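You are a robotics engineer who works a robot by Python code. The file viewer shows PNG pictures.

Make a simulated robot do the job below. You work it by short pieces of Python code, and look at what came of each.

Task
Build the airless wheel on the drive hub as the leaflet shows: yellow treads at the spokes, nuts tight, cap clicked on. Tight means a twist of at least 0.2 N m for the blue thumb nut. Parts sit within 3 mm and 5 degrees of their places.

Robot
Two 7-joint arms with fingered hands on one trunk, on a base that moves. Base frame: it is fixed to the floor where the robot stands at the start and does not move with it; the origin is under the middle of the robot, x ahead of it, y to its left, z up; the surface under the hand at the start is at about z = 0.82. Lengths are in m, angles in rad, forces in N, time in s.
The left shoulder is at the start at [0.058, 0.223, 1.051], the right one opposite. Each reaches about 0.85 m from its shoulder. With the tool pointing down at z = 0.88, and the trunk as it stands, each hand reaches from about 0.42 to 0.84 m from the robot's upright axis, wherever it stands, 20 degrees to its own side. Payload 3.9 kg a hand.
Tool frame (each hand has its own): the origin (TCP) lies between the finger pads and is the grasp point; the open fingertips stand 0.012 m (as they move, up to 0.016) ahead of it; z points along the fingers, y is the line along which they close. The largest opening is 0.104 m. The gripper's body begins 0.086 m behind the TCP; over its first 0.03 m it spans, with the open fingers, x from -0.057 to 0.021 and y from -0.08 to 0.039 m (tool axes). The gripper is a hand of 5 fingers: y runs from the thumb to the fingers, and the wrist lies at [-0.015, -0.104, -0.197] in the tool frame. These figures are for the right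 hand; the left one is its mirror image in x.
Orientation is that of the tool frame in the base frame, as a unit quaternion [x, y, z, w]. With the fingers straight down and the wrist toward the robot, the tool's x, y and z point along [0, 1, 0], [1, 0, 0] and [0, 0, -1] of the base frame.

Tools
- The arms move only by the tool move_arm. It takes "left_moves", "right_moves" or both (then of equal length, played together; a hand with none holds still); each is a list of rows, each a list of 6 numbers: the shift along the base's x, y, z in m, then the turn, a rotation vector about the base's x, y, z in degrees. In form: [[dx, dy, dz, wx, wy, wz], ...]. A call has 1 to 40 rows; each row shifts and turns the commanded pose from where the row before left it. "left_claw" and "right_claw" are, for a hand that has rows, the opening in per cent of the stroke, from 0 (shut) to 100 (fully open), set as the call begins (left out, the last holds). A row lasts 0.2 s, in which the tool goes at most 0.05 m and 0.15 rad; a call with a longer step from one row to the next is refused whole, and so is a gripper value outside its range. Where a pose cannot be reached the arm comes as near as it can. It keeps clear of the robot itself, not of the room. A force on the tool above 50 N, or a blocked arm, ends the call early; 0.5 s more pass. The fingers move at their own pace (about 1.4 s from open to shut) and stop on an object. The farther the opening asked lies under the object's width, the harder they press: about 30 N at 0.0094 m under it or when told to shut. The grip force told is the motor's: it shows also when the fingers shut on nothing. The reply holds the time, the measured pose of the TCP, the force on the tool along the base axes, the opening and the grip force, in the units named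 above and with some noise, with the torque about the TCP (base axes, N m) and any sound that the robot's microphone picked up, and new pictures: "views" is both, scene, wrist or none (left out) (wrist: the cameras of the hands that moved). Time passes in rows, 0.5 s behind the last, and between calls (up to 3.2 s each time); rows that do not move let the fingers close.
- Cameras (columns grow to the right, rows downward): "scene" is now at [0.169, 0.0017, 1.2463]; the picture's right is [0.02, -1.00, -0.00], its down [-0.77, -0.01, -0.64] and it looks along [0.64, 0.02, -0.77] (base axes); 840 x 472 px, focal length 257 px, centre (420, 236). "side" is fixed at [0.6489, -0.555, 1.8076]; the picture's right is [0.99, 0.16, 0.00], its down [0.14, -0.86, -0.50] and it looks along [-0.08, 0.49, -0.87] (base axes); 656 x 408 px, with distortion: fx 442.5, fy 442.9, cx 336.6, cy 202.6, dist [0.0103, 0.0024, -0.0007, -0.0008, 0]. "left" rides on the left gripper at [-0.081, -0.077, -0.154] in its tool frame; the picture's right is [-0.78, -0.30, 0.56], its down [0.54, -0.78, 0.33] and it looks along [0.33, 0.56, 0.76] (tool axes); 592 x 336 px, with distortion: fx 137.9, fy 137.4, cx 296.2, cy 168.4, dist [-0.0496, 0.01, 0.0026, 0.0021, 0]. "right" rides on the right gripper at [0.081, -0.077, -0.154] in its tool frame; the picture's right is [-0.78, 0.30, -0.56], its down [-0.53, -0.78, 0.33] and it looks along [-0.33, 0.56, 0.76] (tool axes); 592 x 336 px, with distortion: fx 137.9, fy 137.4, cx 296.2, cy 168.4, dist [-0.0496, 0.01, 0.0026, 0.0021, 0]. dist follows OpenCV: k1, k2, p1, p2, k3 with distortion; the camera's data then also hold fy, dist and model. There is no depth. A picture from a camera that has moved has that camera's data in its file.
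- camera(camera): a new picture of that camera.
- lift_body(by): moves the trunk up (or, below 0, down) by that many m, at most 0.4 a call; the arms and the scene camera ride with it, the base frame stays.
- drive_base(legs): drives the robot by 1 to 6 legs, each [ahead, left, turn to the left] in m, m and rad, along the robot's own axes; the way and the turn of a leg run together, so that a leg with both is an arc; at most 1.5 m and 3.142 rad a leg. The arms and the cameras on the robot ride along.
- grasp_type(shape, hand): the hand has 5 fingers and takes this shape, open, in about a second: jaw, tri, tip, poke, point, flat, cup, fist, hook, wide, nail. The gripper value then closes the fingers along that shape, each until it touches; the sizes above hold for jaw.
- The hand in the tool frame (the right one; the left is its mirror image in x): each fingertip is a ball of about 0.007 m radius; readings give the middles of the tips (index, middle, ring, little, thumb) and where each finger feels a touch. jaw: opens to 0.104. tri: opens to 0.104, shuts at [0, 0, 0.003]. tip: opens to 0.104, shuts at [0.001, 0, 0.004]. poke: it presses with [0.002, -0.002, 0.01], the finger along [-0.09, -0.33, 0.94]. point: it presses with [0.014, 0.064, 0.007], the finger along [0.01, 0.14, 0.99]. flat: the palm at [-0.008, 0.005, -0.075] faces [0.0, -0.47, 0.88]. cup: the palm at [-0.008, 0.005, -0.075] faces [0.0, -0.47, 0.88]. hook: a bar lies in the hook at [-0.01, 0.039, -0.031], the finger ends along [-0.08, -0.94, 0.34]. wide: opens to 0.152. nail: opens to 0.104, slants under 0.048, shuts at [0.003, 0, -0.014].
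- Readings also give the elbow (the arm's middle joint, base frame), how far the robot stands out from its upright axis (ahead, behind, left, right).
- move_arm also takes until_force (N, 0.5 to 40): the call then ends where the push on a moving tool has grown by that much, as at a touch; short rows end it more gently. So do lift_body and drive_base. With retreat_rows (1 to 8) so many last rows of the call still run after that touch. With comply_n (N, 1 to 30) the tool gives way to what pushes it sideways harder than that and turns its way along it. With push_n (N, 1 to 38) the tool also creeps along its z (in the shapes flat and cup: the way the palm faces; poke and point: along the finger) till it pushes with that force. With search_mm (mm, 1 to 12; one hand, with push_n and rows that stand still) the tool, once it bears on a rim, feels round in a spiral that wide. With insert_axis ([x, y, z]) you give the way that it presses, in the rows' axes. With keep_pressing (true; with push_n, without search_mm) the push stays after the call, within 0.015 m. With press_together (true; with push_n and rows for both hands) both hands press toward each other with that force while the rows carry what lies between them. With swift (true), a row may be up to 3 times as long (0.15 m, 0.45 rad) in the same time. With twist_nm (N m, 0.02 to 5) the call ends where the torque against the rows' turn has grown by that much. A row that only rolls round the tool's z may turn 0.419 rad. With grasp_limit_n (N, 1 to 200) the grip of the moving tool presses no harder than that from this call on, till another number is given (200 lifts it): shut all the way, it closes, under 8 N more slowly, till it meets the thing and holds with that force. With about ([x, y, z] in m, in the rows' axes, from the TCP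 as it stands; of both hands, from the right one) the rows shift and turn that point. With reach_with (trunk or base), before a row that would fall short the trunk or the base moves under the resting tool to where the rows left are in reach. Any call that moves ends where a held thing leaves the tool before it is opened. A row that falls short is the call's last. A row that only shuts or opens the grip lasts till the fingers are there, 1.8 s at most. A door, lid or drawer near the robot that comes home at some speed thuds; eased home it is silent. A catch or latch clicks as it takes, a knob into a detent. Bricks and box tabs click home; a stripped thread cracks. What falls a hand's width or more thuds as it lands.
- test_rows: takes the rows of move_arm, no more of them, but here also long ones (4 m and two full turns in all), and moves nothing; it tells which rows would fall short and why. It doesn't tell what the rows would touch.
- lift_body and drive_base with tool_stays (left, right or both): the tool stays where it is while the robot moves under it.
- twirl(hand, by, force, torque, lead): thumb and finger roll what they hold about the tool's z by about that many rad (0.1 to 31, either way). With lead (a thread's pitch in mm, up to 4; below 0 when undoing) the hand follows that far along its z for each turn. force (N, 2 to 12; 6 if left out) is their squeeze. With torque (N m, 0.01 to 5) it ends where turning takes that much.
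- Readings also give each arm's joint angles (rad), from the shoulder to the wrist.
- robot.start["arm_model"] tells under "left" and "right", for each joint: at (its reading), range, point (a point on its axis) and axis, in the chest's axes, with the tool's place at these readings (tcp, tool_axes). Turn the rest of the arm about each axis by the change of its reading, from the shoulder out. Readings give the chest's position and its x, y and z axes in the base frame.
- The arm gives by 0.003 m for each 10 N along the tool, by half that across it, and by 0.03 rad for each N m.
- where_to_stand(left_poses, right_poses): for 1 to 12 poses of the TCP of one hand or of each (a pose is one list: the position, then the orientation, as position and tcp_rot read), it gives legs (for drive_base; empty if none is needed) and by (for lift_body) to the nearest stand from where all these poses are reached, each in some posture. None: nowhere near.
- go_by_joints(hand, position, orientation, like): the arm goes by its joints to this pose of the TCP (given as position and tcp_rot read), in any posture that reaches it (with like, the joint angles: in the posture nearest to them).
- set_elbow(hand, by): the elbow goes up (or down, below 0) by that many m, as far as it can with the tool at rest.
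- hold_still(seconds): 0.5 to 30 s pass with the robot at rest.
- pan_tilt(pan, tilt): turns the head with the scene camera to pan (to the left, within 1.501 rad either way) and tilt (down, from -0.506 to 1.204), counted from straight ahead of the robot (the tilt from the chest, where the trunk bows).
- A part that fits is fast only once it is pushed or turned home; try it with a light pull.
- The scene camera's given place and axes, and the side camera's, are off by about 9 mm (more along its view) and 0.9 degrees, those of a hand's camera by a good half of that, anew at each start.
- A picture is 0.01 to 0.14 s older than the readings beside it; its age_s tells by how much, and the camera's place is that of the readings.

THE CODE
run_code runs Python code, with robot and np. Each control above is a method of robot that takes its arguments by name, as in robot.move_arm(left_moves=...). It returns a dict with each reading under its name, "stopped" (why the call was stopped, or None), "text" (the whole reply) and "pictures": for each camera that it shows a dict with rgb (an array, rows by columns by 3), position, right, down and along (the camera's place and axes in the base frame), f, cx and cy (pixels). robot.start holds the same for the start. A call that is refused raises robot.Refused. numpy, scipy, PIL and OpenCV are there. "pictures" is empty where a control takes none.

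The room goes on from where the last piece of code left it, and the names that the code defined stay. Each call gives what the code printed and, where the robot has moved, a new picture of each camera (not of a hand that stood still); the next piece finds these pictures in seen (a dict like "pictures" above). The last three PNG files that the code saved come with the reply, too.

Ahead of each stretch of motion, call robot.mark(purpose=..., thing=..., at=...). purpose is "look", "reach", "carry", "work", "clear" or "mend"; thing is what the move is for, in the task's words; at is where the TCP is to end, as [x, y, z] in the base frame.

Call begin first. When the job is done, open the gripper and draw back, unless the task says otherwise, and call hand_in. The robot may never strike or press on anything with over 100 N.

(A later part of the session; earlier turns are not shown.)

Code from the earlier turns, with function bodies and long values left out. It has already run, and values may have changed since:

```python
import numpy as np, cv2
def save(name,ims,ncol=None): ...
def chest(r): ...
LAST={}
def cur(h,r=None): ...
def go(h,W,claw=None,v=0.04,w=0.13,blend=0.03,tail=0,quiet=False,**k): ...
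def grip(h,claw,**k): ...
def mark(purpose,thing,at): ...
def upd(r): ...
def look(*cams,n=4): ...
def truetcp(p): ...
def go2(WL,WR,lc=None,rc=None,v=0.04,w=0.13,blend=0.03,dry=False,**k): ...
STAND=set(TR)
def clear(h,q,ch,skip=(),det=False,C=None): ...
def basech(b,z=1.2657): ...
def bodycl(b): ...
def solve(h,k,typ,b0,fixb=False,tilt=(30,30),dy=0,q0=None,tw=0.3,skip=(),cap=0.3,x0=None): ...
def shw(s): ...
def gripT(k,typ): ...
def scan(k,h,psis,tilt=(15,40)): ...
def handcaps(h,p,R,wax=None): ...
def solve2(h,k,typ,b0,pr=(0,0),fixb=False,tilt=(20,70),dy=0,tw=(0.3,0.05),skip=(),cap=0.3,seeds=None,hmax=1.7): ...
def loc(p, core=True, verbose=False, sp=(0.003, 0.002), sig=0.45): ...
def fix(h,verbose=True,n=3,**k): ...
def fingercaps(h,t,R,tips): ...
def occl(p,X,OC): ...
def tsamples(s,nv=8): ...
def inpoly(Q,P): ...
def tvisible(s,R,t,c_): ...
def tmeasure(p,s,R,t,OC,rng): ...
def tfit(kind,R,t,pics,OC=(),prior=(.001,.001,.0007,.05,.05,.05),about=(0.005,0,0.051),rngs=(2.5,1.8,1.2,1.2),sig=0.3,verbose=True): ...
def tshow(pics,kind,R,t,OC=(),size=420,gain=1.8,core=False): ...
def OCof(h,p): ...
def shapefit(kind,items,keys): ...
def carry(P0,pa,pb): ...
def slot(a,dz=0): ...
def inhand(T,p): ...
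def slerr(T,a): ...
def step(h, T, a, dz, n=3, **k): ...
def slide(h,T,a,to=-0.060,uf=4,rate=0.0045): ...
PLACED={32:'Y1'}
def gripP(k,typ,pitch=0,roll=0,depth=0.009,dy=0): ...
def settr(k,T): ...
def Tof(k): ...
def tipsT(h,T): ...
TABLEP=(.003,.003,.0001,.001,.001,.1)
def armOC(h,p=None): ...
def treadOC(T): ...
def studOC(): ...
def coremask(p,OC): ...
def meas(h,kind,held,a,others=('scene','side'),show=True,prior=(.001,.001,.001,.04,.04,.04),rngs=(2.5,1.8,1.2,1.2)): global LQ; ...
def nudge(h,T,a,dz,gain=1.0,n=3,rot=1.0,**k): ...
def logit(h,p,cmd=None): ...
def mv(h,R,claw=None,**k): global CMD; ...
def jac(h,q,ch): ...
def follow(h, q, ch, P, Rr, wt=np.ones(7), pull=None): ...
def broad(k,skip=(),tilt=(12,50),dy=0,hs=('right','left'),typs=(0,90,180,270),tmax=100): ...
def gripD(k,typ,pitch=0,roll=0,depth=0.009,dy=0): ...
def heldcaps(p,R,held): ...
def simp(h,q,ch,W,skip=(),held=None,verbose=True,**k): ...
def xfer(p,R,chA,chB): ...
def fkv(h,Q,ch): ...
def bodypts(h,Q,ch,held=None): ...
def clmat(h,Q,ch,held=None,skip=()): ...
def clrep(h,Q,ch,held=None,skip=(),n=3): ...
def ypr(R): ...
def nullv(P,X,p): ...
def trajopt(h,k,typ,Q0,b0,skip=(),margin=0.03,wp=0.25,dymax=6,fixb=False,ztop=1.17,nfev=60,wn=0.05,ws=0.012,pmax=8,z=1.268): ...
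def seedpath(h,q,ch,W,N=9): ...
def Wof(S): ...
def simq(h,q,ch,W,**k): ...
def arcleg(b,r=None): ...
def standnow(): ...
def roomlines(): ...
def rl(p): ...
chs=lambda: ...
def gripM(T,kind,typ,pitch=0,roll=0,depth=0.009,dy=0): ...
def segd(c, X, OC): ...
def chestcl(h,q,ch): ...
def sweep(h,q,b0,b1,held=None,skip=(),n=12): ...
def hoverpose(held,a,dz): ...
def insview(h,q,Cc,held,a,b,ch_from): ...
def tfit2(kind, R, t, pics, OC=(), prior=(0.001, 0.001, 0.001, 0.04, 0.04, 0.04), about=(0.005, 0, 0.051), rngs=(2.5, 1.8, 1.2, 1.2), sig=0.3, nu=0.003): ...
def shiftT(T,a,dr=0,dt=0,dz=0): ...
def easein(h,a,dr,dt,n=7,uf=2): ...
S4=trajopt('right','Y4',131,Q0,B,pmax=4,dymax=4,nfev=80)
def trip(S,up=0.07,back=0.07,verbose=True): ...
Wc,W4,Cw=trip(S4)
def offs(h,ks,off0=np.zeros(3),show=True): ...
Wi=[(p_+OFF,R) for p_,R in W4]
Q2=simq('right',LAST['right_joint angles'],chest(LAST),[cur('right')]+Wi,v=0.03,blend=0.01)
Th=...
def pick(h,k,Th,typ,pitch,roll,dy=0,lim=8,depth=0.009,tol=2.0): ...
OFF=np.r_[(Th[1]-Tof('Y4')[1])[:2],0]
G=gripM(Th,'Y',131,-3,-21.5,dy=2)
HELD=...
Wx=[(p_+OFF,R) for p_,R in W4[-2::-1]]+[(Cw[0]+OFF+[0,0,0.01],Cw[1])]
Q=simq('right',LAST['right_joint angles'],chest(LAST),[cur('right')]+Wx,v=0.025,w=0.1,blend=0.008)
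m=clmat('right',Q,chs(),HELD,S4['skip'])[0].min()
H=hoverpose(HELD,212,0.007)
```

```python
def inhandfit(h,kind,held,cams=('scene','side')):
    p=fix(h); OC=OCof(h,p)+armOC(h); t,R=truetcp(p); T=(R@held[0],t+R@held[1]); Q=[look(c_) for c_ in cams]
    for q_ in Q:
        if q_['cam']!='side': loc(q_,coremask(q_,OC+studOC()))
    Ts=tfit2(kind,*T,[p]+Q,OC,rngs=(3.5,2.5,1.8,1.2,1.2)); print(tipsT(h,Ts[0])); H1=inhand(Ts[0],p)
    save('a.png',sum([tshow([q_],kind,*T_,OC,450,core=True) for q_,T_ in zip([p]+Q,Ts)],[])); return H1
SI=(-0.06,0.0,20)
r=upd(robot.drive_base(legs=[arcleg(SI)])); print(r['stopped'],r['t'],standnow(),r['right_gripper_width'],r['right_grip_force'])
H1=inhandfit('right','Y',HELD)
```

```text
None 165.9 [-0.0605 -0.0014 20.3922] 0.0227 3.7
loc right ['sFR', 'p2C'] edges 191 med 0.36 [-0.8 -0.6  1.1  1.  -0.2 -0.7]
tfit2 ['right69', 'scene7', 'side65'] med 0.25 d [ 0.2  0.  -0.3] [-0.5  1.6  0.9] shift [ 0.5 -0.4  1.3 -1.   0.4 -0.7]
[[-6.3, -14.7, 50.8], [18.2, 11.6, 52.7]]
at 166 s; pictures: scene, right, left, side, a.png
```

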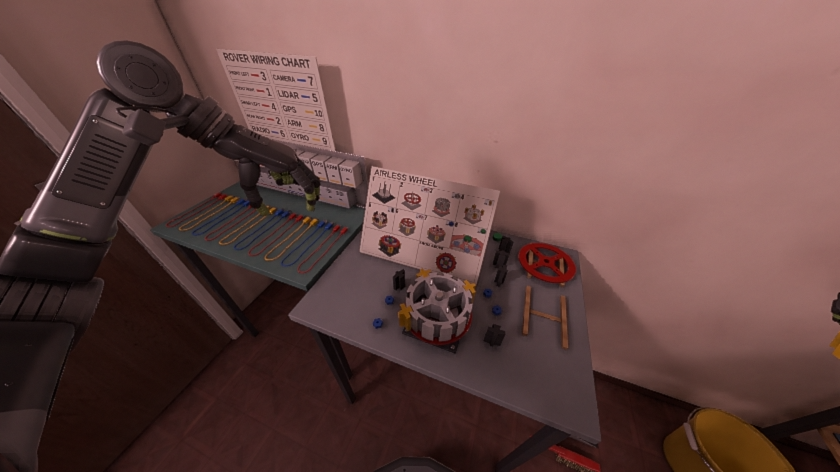

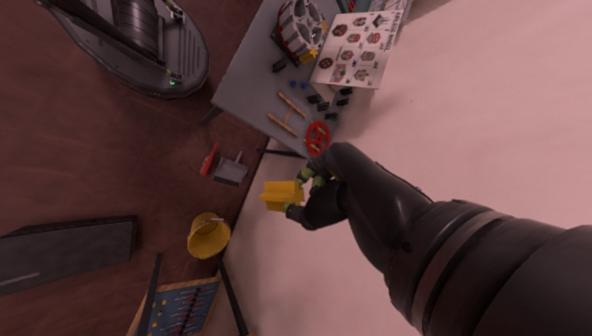

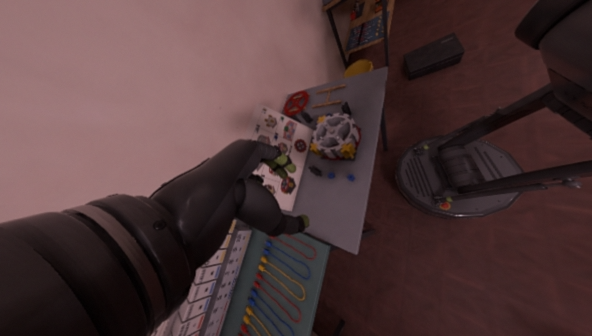

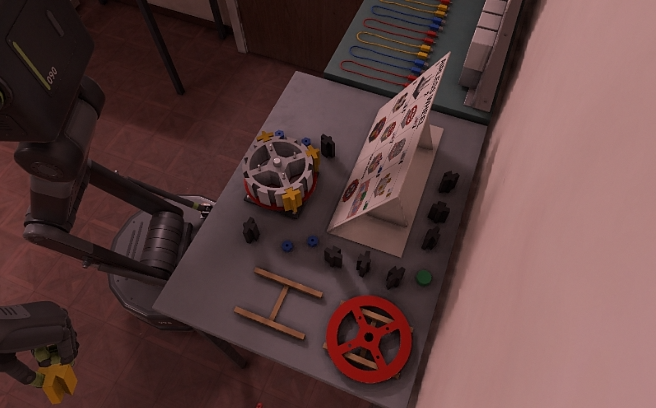

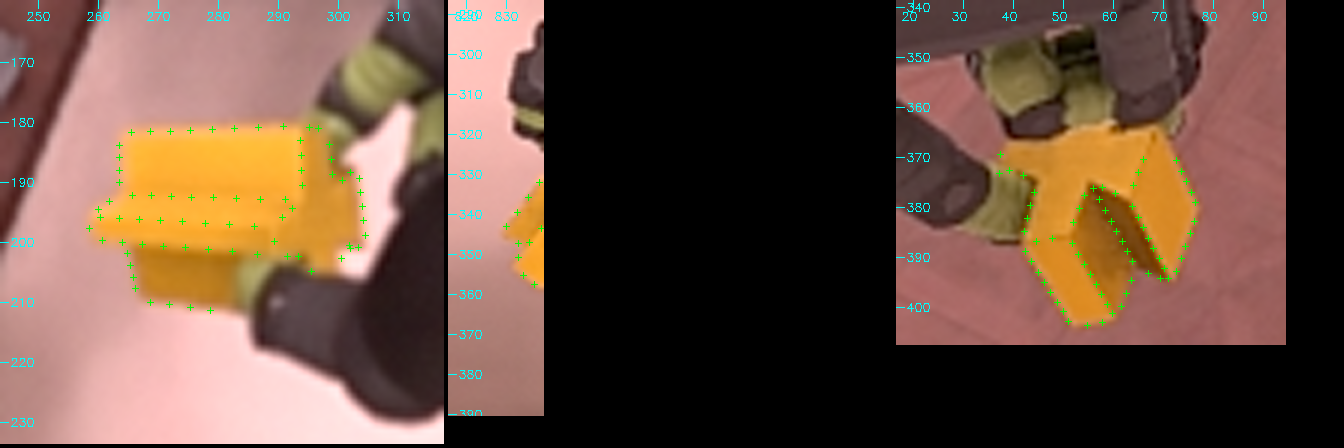

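```python
HELD=H1; H=hoverpose(HELD,212,0.006); W=[(H[0]+[-0.005,-0.01,0.05],H[1]),H]
Q=simq('right',LAST['right_joint angles'],chest(LAST),[cur('right')]+W,v=0.045,w=0.14,blend=0.025); print(clmat('right',Q[:-4],chest(LAST),HELD)[0].min())
mark('carry','yellow tread',H[0]); go('right',W,v=0.045,w=0.14,blend=0.025)
T,p=meas('right','Y',HELD,212)
```

```text
0.07851898564724488
t 170.0 stopped: None
  right [ 0.335  -0.0234  0.9886] (raw-) [-0.1 -1.   0.6] yaw 80.1 z [ 0.362 -0.095 -0.927] F [-0.5, -0.4, 0.3] M [0.0, 0.03, -0.02] w 0.0217 g 3.7 
    q [1.339, 0.855, -1.641, 2.25, 0.806, -0.934, 0.195] elb [0.23, -0.4085, 1.2182]
  * right_touch [[-0.0013, 0.0156, 0.0055], None, None, None, [-0.0006, -0.0115, 0.0026]]
    err mm [-0.4704 -0.005   0.9979] deg [-0.02 -0.04  0.02] rows 15
loc right ['sNR', 'nD'] edges 67 med 0.25 [ 0.6  1.1 -0.9  1.9 -0.2  1.5]
 kept  rad -2.18 tan -0.28 z 7.8 | tilt-rad-axis 0.1 tilt-tan-axis 0.1 yaw 0.1
 hand  rad -2.86 tan 0.09 z 7.5 | tilt-rad-axis 0.5 tilt-tan-axis 1.1 yaw -0.3
 all   rad -1.23 tan -0.24 z 8.1 | tilt-rad-axis 0.4 tilt-tan-axis 0.5 yaw -0.3
   scene rad -0.91 tan -0.20 z 8.1 |  61
   side rad -1.15 tan -0.81 z 8.1 |  66
   right rad -1.94 tan -0.11 z 8.1 |
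at 170 s; pictures: scene, right, side, a.png
```

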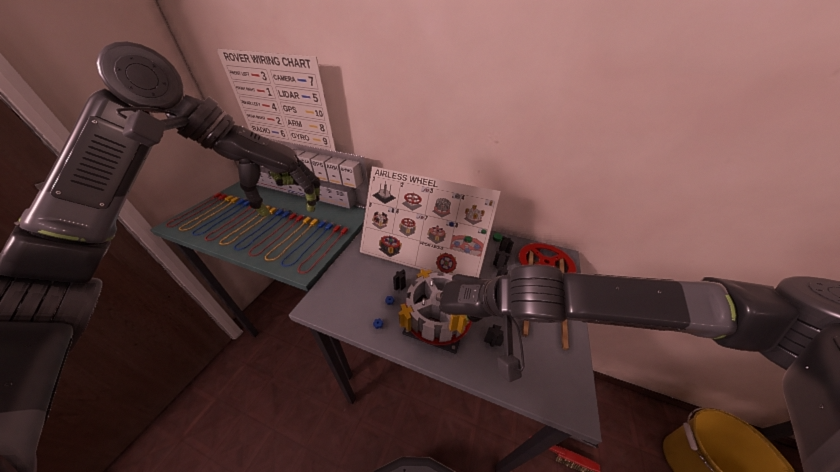

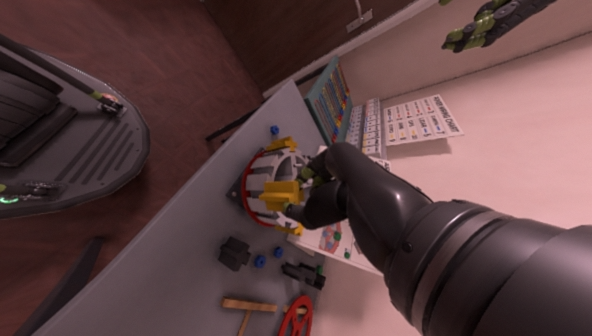

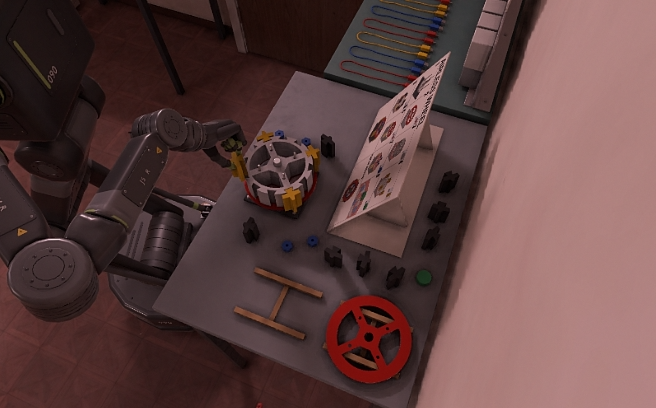

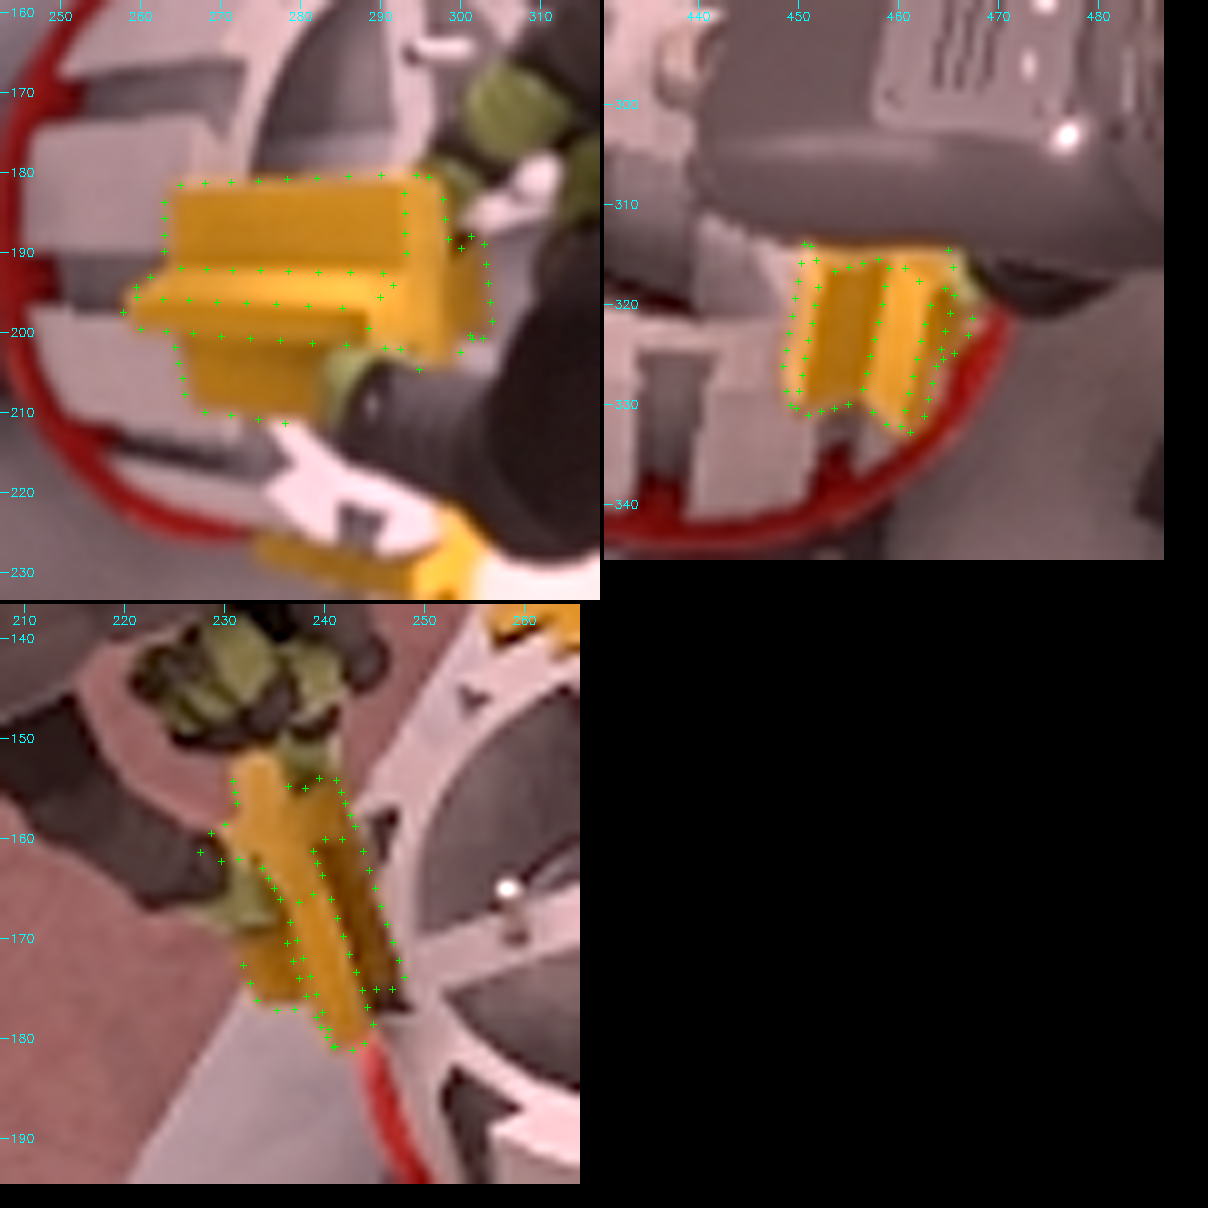

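```python
nudge('right',shiftT(T,212,-0.1,-0.1),212,0.0018,gain=0.85,rot=0)
T,p=meas('right','Y',HELD,212)
```

```text
t 170.9 stopped: None
  right [ 0.3351 -0.024   0.9821] (raw-) [ 0.6 -0.5  0.5] yaw 80.1 z [ 0.363 -0.097 -0.927] F [1.1, -0.7, 0.3] M [-0.01, -0.02, 0.0] w 0.0217 g 3.3 
    q [1.321, 0.855, -1.646, 2.243, 0.785, -0.925, 0.197] elb [0.2298, -0.4086, 1.2142]
  * right_touch [[-0.0012, 0.0164, 0.0059], None, None, None, [-0.0003, -0.0115, 0.003]]
loc right ['nD'] edges 58 med 0.21 [ 0.3  1.1  1.4  1.7 -0.2  0.8]
 kept  rad -1.33 tan 0.38 z 1.4 | tilt-rad-axis 0.1 tilt-tan-axis 0.1 yaw 0.0
 hand  rad -1.85 tan 0.75 z 1.2 | tilt-rad-axis 0.5 tilt-tan-axis 0.9 yaw -0.3
 all   rad -0.93 tan 0.67 z 1.6 | tilt-rad-axis 0.6 tilt-tan-axis 0.5 yaw -0.3
   scene rad -0.69 tan 0.84 z 1.6 | t 59
   side rad -0.92 tan 0.25 z 1.6 | t 63
   right rad -1.14 tan 0.66 z 1.6 | t
at 171 s; pictures: scene, right, side, a.png
```

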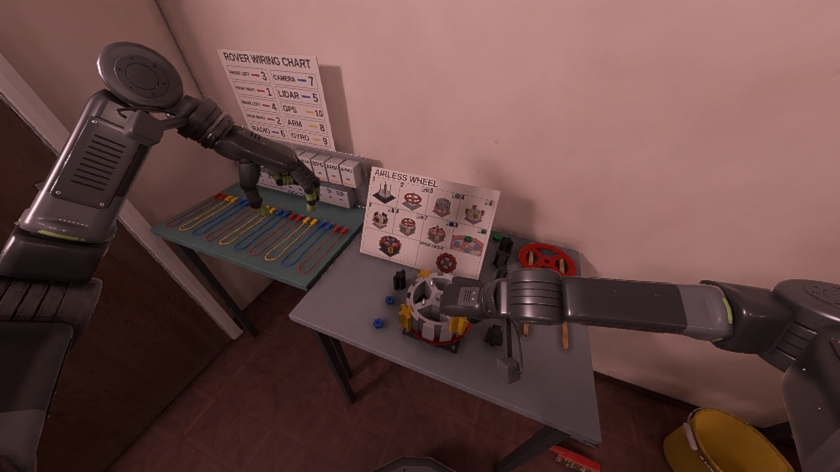

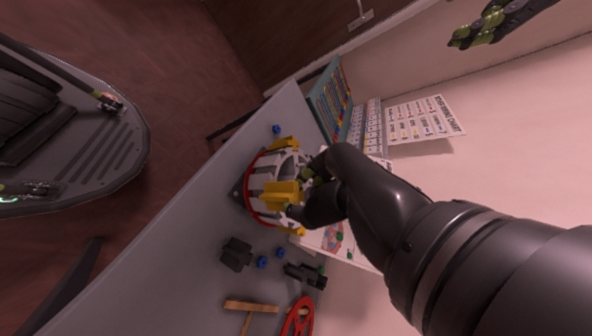

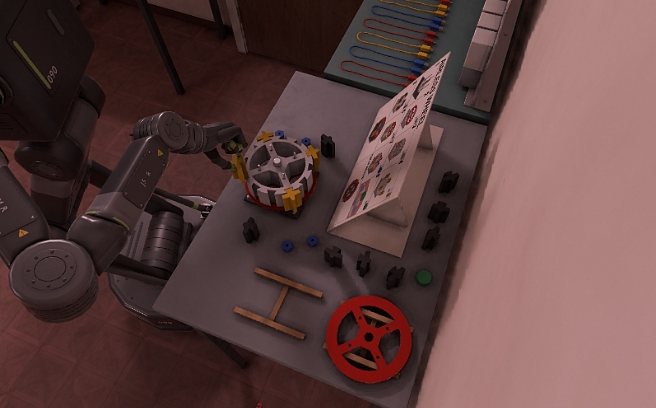

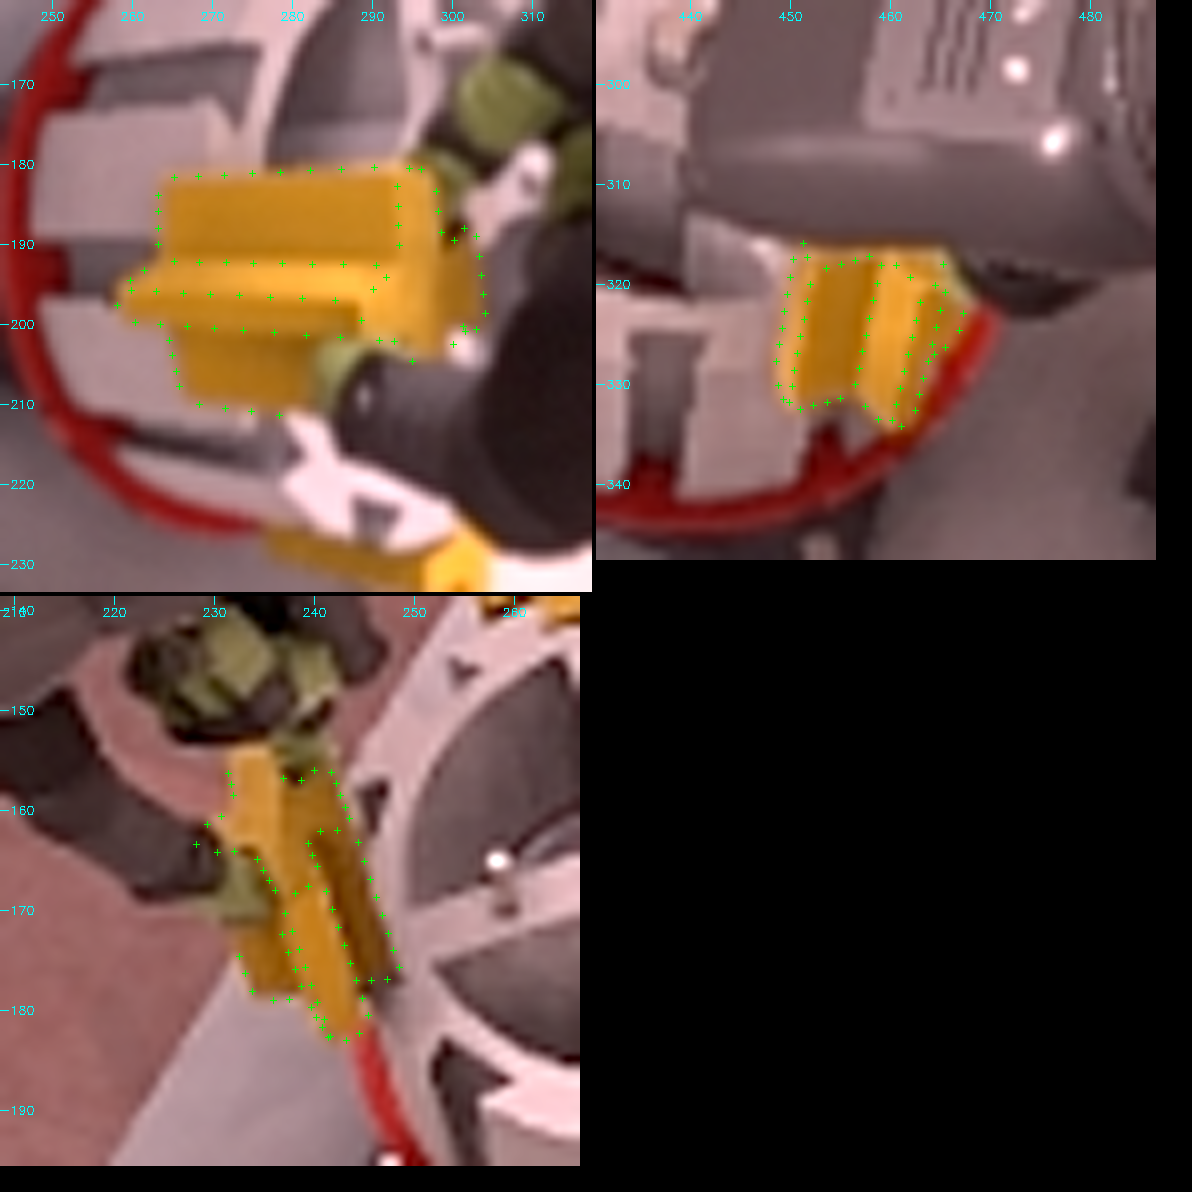

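```python
mark('work','yellow tread',H[0]-[0,0,0.045])
easein('right',212,1.0,-0.5,n=8,uf=1.8)
T,p=meas('right','Y',HELD,212)
```

```text
t 172.9 stopped: None
  right [ 0.3332 -0.0253  0.9742] (raw-) [ 0.4 -0.9  0.9] yaw 80.1 z [ 0.363 -0.096 -0.927] F [-0.7, 0.6, 0.1] M [0.02, -0.03, 0.03] w 0.0217 g 3.4 
    q [1.3, 0.859, -1.653, 2.241, 0.757, -0.915, 0.201] elb [0.2302, -0.4112, 1.2063]
  * right_touch [[-0.001, 0.0159, 0.0073], None, None, None, [-0.0002, -0.0119, 0.0037]]
loc right ['sNR', 'nD'] edges 47 med 0.26 [0.7 1.6 0.6 1.3 0.  2.4]
 kept  rad -0.19 tan 0.54 z -7.6 | tilt-rad-axis 0.1 tilt-tan-axis 0.2 yaw 0.0
 hand  rad -0.98 tan 0.62 z -7.9 | tilt-rad-axis 0.3 tilt-tan-axis 1.2 yaw -0.1
 all   rad 0.52 tan 0.47 z -7.4 | tilt-rad-axis 0.4 tilt-tan-axis 0.6 yaw 0.0
   scene rad 0.99 tan 0.57 z -7.4 | t 61
   side rad 0.53 tan -0.33 z -7.4 |  61
   right rad 0.01 tan 0.42 z -7.4 | t
at 173 s; pictures: scene, right, side, a.png
```

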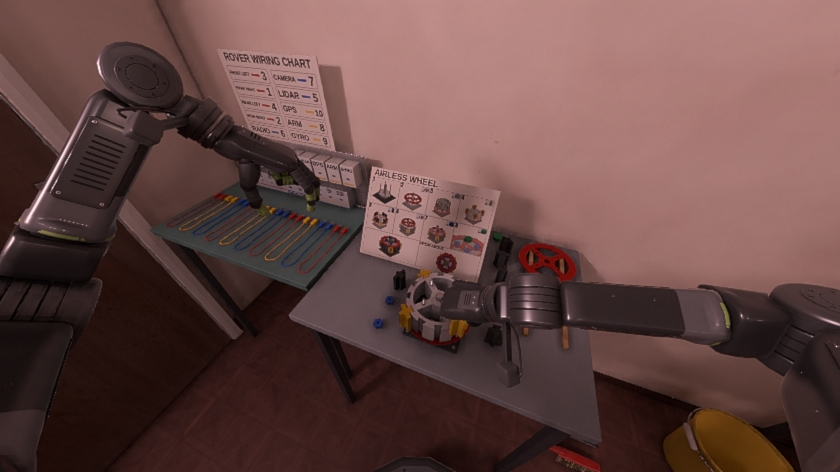

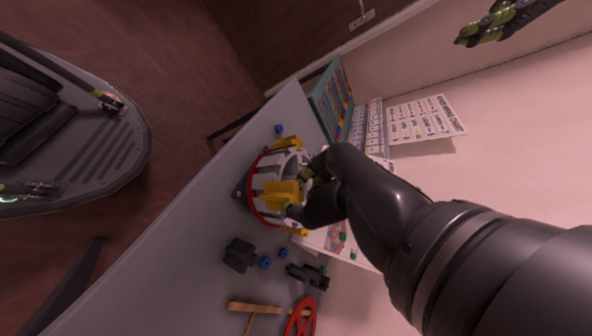

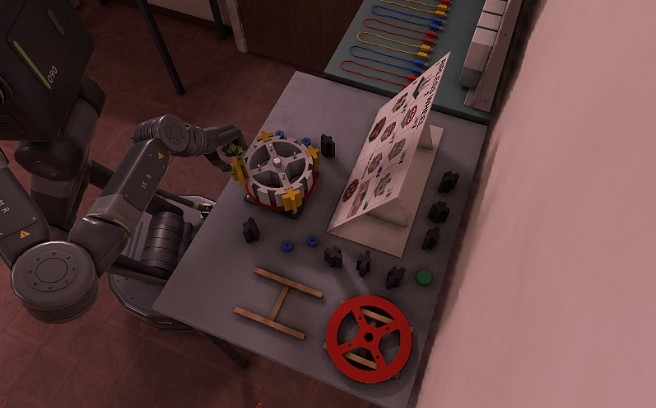

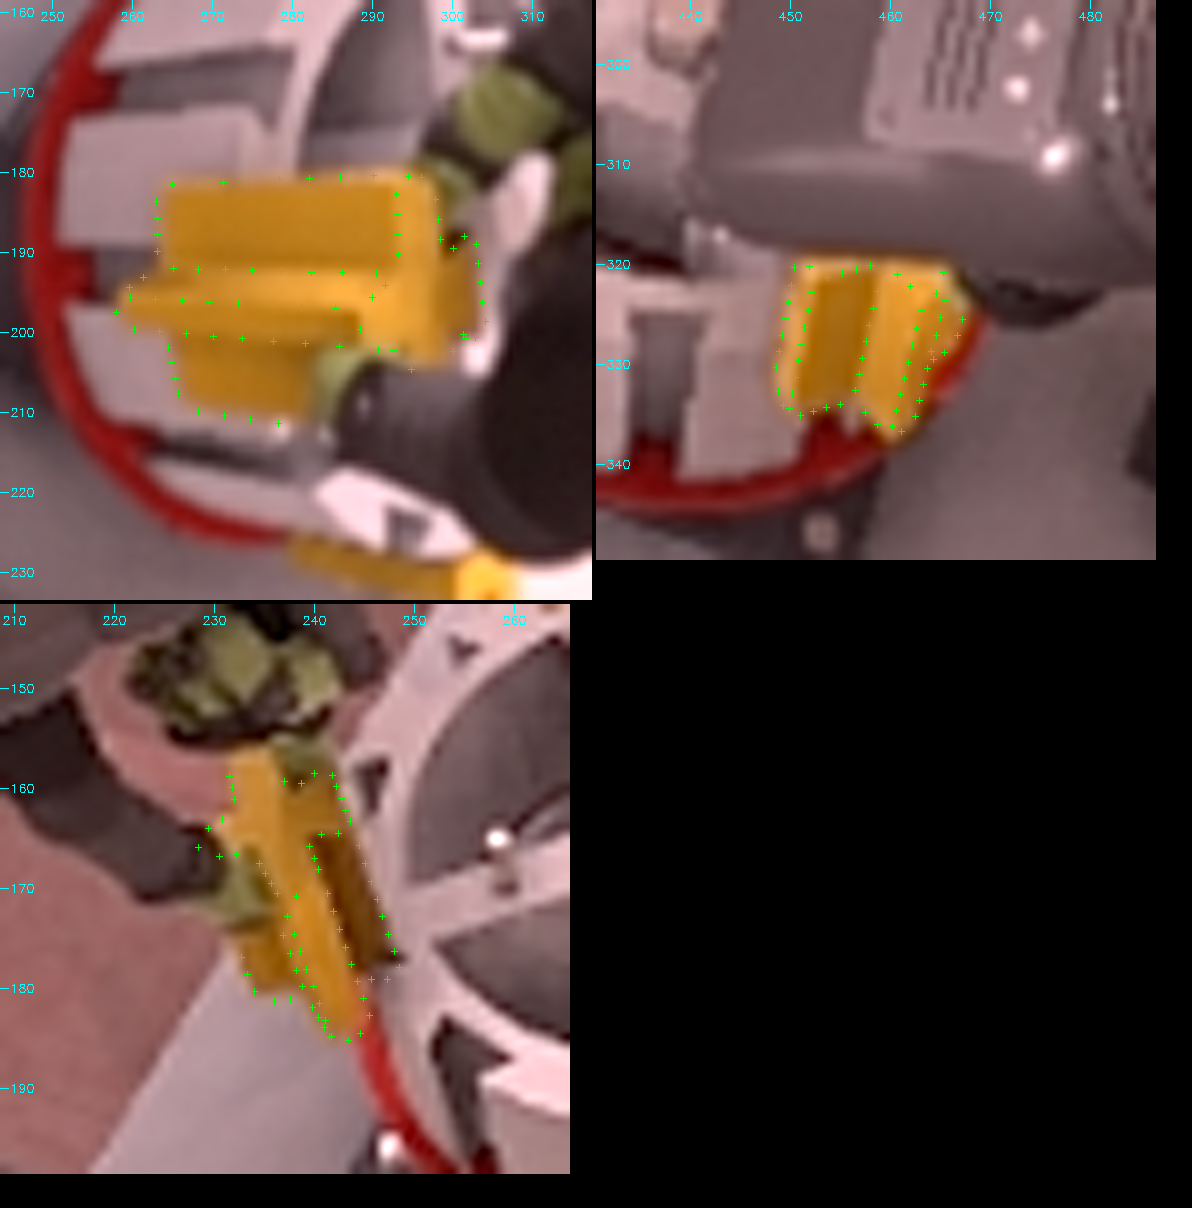

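```python
r=slide('right',T,212,to=-0.0395,uf=3)
if r['stopped'] is None:
    mark('clear','yellow tread',cur('right')[0]+[0,0,0.05]); grip('right',36)
sc,sd=look('scene','side'); p=look('right'); OC=OCof('right',p)+armOC('right'); PLACED[212]='Y4'; loc(sc,coremask(sc,OC+studOC())); loc(p,coremask(p,OC+studOC()))
T=tfit('Y',*slot(212,-0.0604),[p,sc,sd],OC+studOC(),prior=(.002,.002,.003,.01,.01,.01)); print(slerr(T,212)[0])
save('a.png',tshow([p,sc,sd],'Y',*T,OC,450,core=True))
```

```text
t 175.2 stopped: None
  right [ 0.3343 -0.0247  0.9414] (raw-) [ 0.1 -0.8 -0. ] yaw 80.2 z [ 0.362 -0.095 -0.927] F [0.1, 0.6, -1.0] M [0.02, 0.01, -0.02] w 0.0218 g 3.9 
    q [1.22, 0.843, -1.672, 2.192, 0.665, -0.873, 0.209] elb [0.2238, -0.4084, 1.1902]
  * right_touch [[-0.0013, 0.0161, 0.0077], None, None, None, [-0.0001, -0.0122, 0.0031]]
t 176.9 stopped: None
  right [ 0.334  -0.0248  0.942 ] (raw-) [ 0.1 -0.8 -0.1] yaw 80.2 z [ 0.362 -0.097 -0.927] F [0.3, 0.5, -0.1] M [0.01, -0.01, -0.02] w 0.0374 g 0.1 
    q [1.222, 0.843, -1.672, 2.194, 0.665, -0.874, 0.211] elb [0.2251, -0.4091, 1.1908]
  * right_mean force [0.2, -0.07, -0.04]
    tips [[0.0005, 0.0254, 0.0045], [-0.0091, -0.0043, -0.0471], [-0.0251, -0.0079, -0.0561], [-0.0355, -0.0072, -0.0626], [0.0002, -0.0264, 0.003]]
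tfit ['right76', 'scene65', 'side71'] med 0.34 [ 0.3419 -0.0218  0.8662] yaw -148.08 tilt [-0.36 -0.24] d [-0.8  0.2  0.2] [ 0.2 -0.4 -0.4]
rad 0.19 tan -0.55 z -60.1 | tilt-rad-axis -0.0 tilt-tan-axis 0.4 yaw -0.4
at 177 s; pictures: scene, right, side, a.png
```

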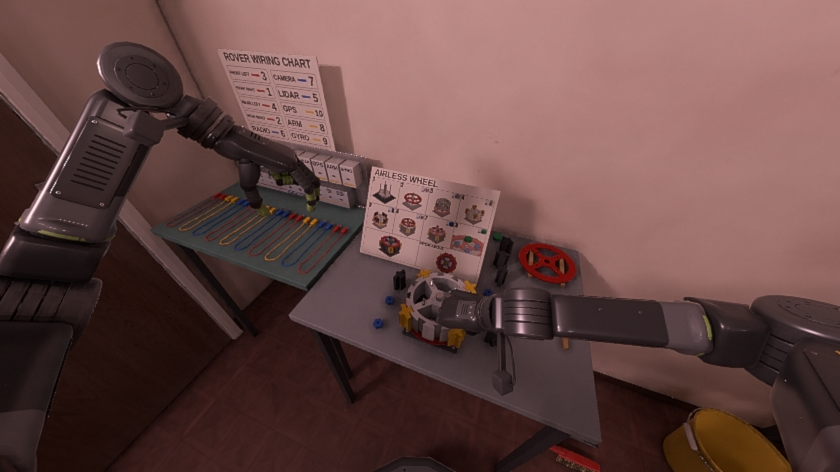

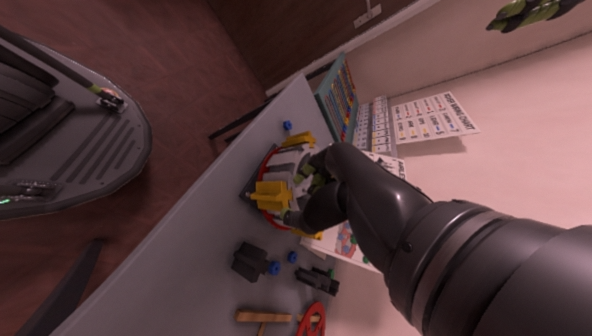

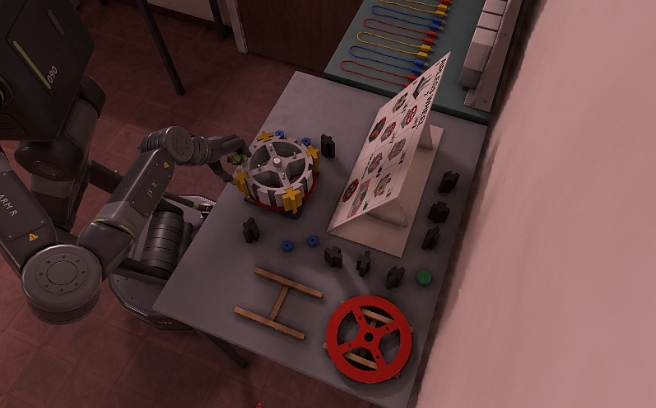

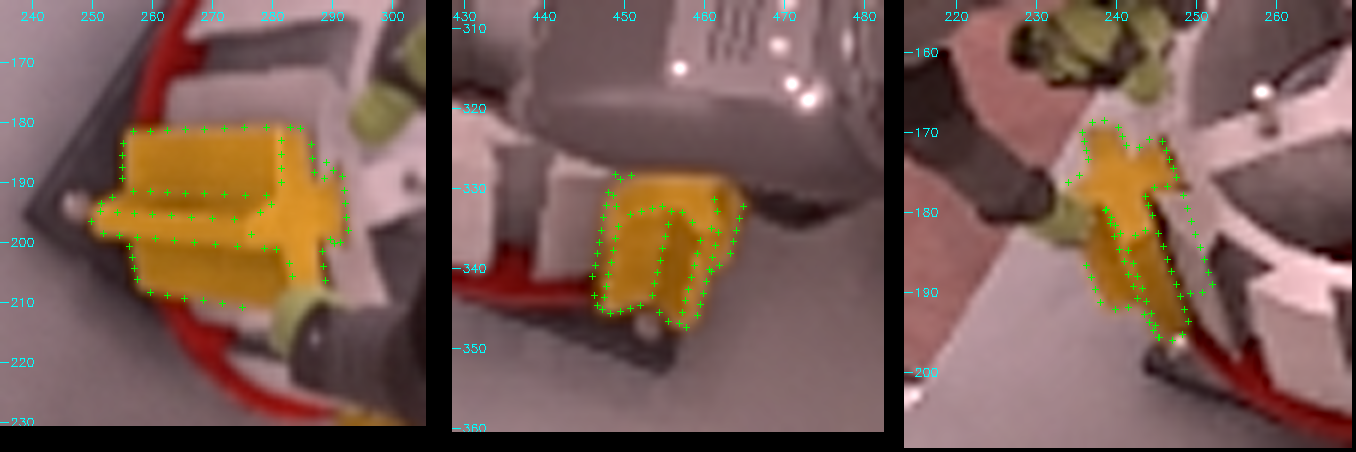

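```python
fix('right'); fix('left')
GR=gripD('K1',90,2,0); GL=gripD('K8',90,0,0)
t,R=cur('right'); WR=[(t+[0,0,0.025],R),(GR[0]+[0,-0.005,0.075],GR[1]),(GR[0]+[0,0,0.022],GR[1])]
WL=[(GL[0]+[-0.01,0.02,0.12],GL[1]),(GL[0]+[0,0,0.022],GL[1])]
ch=chest(LAST)
Q=simq('right',LAST['right_joint angles'],ch,[cur('right')]+WR+[GR],v=0.03,blend=0.015); clrep('right',Q,ch,None,('K1',))
Q=simq('left',LAST['left_joint angles'],ch,[cur('left')]+WL+[GL],v=0.04); clrep('left',Q[::2],ch,None,('K8',))
go2(WL,WR,dry=True,blend=0.015)
```

```text
loc right ['nB', 'nD'] edges 72 med 0.27 [ 0.3  0.6  1.5  1.7 -0.5  1.8]
loc left ['nB'] edges 216 med 0.36 [-0.3 -0.1 -1.2 -1.1  3.7 -0.7]
[0.333 0.051 0.942] ypr [ 80.  -2. -22.] [ 1.22  0.83 -1.67  2.17  0.67 -0.87  0.2 ] [(-1, 'wheel', 'index2'), (3, 'wheel', 'thumb2'), (29, 'wheel', 'curl')]
[0.333 0.051 0.954] ypr [ 80.  -2. -22.] [ 1.25  0.84 -1.66  2.19  0.71 -0.88  0.2 ] [(11, 'wheel', 'index2'), (14, 'wheel', 'thumb2'), (38, 'wheel', 'curl')]
[0.341 0.037 0.965] ypr [ 80.  -1. -19.] [ 1.31  0.9  -1.67  2.18  0.87 -0.82  0.1 ] [(18, 'wheel', 'index2'), (26, 'wheel', 'thumb2'), (44, 'wheel', 'index')]
[0.357 0.013 0.96 ] ypr [ 81.  -1. -13.] [ 1.35  0.98 -1.71  2.1   1.13 -0.7  -0.11] [(18, 'wheel', 'index2'), (32, 'wheel', 'thumb2'), (40, 'wheel', 'index')]
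[ 0.372 -0.012  0.956] ypr [81.  0. -8.] [ 1.39  1.03 -1.74  2.    1.44 -0.65 -0.38] [(14, 'wheel', 'index2'), (44, 'wheel', 'index'), (47, 'wheel', 'thumb2')]
[ 0.387 -0.036  0.951] ypr [82.  2. -2.] [ 1.38  1.07 -1.74  1.89  1.75 -0.68 -0.67] [(13, 'wheel', 'index2'), (47, 'wheel', 'index'), (48, 'wheel', 'curl')]
[ 0.393 -0.045  0.929] ypr [82.  2.  0.] [ 1.32  1.05 -1.73  1.8   1.86 -0.69 -0.8 ] [(10, 'wheel', 'index2'), (24, 'wheel', 'index'), (31, 'wheel', 'curl')]
[ 0.393 -0.043  0.902] ypr [82.  2.  0.] [ 1.27  1.02 -1.74  1.76  1.85 -0.64 -0.84] [(-3, 'wheel', 'index'), (-1, 'wheel', 'index2'), (13, 'wheel', 'curl')]
[ 0.392 -0.042  0.884] ypr [82.  2.  0.] [ 1.24  1.   -1.74  1.72  1.86 -0.61 -0.87] [(-10, 'wheel', 'index'), (-8, 'wheel', 'index2'), (11, 'wheel', 'curl')]
[ 0.392 -0.042  0.875] ypr [82.  2.  0.] [ 1.22  0.99 -1.75  1.7   1.86 -0.6  -0.89] [(-10, 'wheel', 'index'), (-8, 'wheel', 'index2'), (11, 'wheel', 'curl')]
[0.288 0.386 1.207] ypr [-62.  -1.  -0.] [ 1.24  0.8  -0.58  1.59  1.66 -1.76 -0.48] [(306, 'wheel', 'index2'), (330, 'wheel', 'index'), (341, 'wheel', 'thumb2')]
[0.314 0.369 1.175] ypr [-58.  -1.  -0.] [ 1.18  0.76 -0.62  1.61  1.56 -1.66 -0.42] [(266, 'wheel', 'index2'), (291, 'wheel', 'index'), (299, 'wheel', 'thumb2')]
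[0.357 0.341 1.12 ] ypr [-51.  -0.  -0.] [ 1.11  0.68 -0.7   1.6   1.39 -1.51 -0.31] [(203, 'wheel', 'index2'), (230, 'wheel', 'index'), (230, 'wheel', 'thumb2')]
[0.4   0.314 1.066] ypr [-44.  -0.  -0.] [ 1.06  0.57 -0.78  1.54  1.21 -1.38 -0.2 ] [(144, 'wheel', 'index2'), (163, 'wheel', 'thumb2'), (173, 'wheel', 'index')]
[0.443 0.286 1.012] ypr [-37.  -0.  -0.] [ 1.02  0.44 -0.85  1.41  1.03 -1.25 -0.09] [(94, 'wheel', 'index2'), (101, 'wheel', 'thumb2'), (122, 'wheel', 'index')]
[0.465 0.268 0.944] ypr [-34.   0.  -0.] [ 0.96  0.35 -0.9   1.27  0.94 -1.1  -0.09] [(53, 'wheel', 'thumb2'), (54, 'wheel', 'index2'), (66, 'wheel', 'thumb')]
[0.471 0.26  0.886] ypr [-34.   0.  -0.] [ 0.9   0.29 -0.92  1.14  0.92 -0.98 -0.15] [(36, 'wheel', 'thumb'), (44, 'wheel', 'thumb2'), (45, 'wheel', 'palm1')]
every row is in reach
left fingertips at the last pose, as now bent (base frame): [[0.543, 0.12, 0.892], [0.552, 0.135, 0.892], [0.524, 0.172, 0.952], [0.53, 0.182, 0.958], [0.485, 0.17, 0.893]]
right fingertips at the last pose, as now bent (base frame): [[0.376, -0.102, 0.893], [0.38, -0.135, 0.943], [0.395, -0.142, 0.952], [0.406, -0.143, 0.958], [0.368, -0.155, 0.892]]
at 177 s; pictures: scene, side
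```

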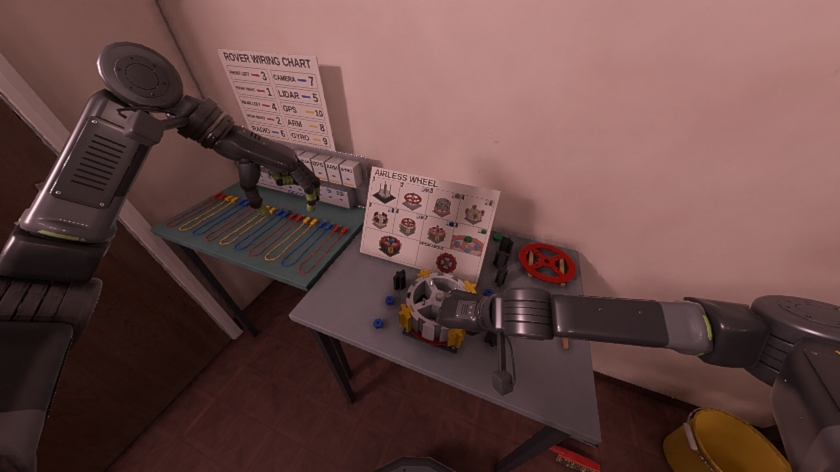

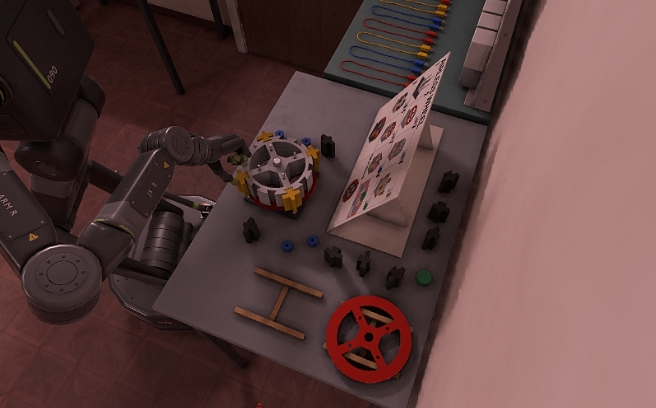

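```python
mark('reach','black tread',GL[0])
r=upd(robot.grasp_type(shape='tip',hand='left')); print(r['t'],r['left_gripper_width']); fix('right',verbose=False); fix('left',verbose=False)
t,R=cur('right'); WR=[(t+[0,0,0.03],R),(GR[0]+[0,-0.005,0.085],GR[1]),(GR[0]+[0,0,0.022],GR[1])]
go2(WL,WR,lc=52,rc=52,v=0.045,w=0.14,blend=0.015)
(TL,),pl_=offs('left',['K8'],show=False); (TRr,),pr_=offs('right',['K1'],show=False); print(tipsT('left',TL),tipsT('right',TRr))
save('a.png',tshow([pl_],'K',*TL,OCof('left',pl_),500,core=True)+tshow([pr_],'K',*TRr,OCof('right',pr_),500,core=True))
```

```text
177.8 0.1015
t 181.2 stopped: None
  left [0.5144 0.1455 0.8973] (raw-) [-0.3  0.5  0.4] yaw -34.3 z [-0.002  0.005 -1.   ] F [-0.2, -0.8, -0.3] M [-0.01, 0.01, 0.01] w 0.0523 g 0.1 
    q [0.902, 0.307, -0.909, 1.199, 0.894, -1.028, -0.113] elb [0.1606, 0.3522, 1.0814]
  right [ 0.3719 -0.1279  0.8944] (raw-) [ 0.3 -1.1  1.3] yaw 81.9 z [ 0.005  0.034 -0.999] F [0.6, -0.1, 0.1] M [0.02, -0.02, -0.01] w 0.0521 g 0.1 
    q [1.251, 1.03, -1.716, 1.77, 1.827, -0.648, -0.824] elb [0.1891, -0.4524, 1.2051]
    err left [-2.2402 -5.2259  0.7756] [ 0.3   0.13 -0.03]
    err right [-1.9179 -1.2766 -2.167 ] [-0.06 -0.01  0.22]
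tfit ['left76'] med 0.16 [0.5121 0.1438 0.82  ] yaw 55.07 tilt [-0. -0.] d [-1.2 -3.1 -0. ] [ 0.  -0.  -0.7]
K8 off [-1.2 -3.1 -0. ]
tfit ['right77'] med 0.16 [ 0.3759 -0.1288  0.82  ] yaw 170.98 tilt [-0. -0.] d [-2.7 -0.9 -0. ] [ 0.  -0.  -0.7]
K1 off [-2.8 -1.  -0. ]
[[2.9, -34.0, 73.4], [2.4, 34.4, 74.8]] [[4.9, -34.2, 71.8], [4.1, 33.5, 70.7]]
at 181 s; pictures: scene, right, left, side, a.png
```

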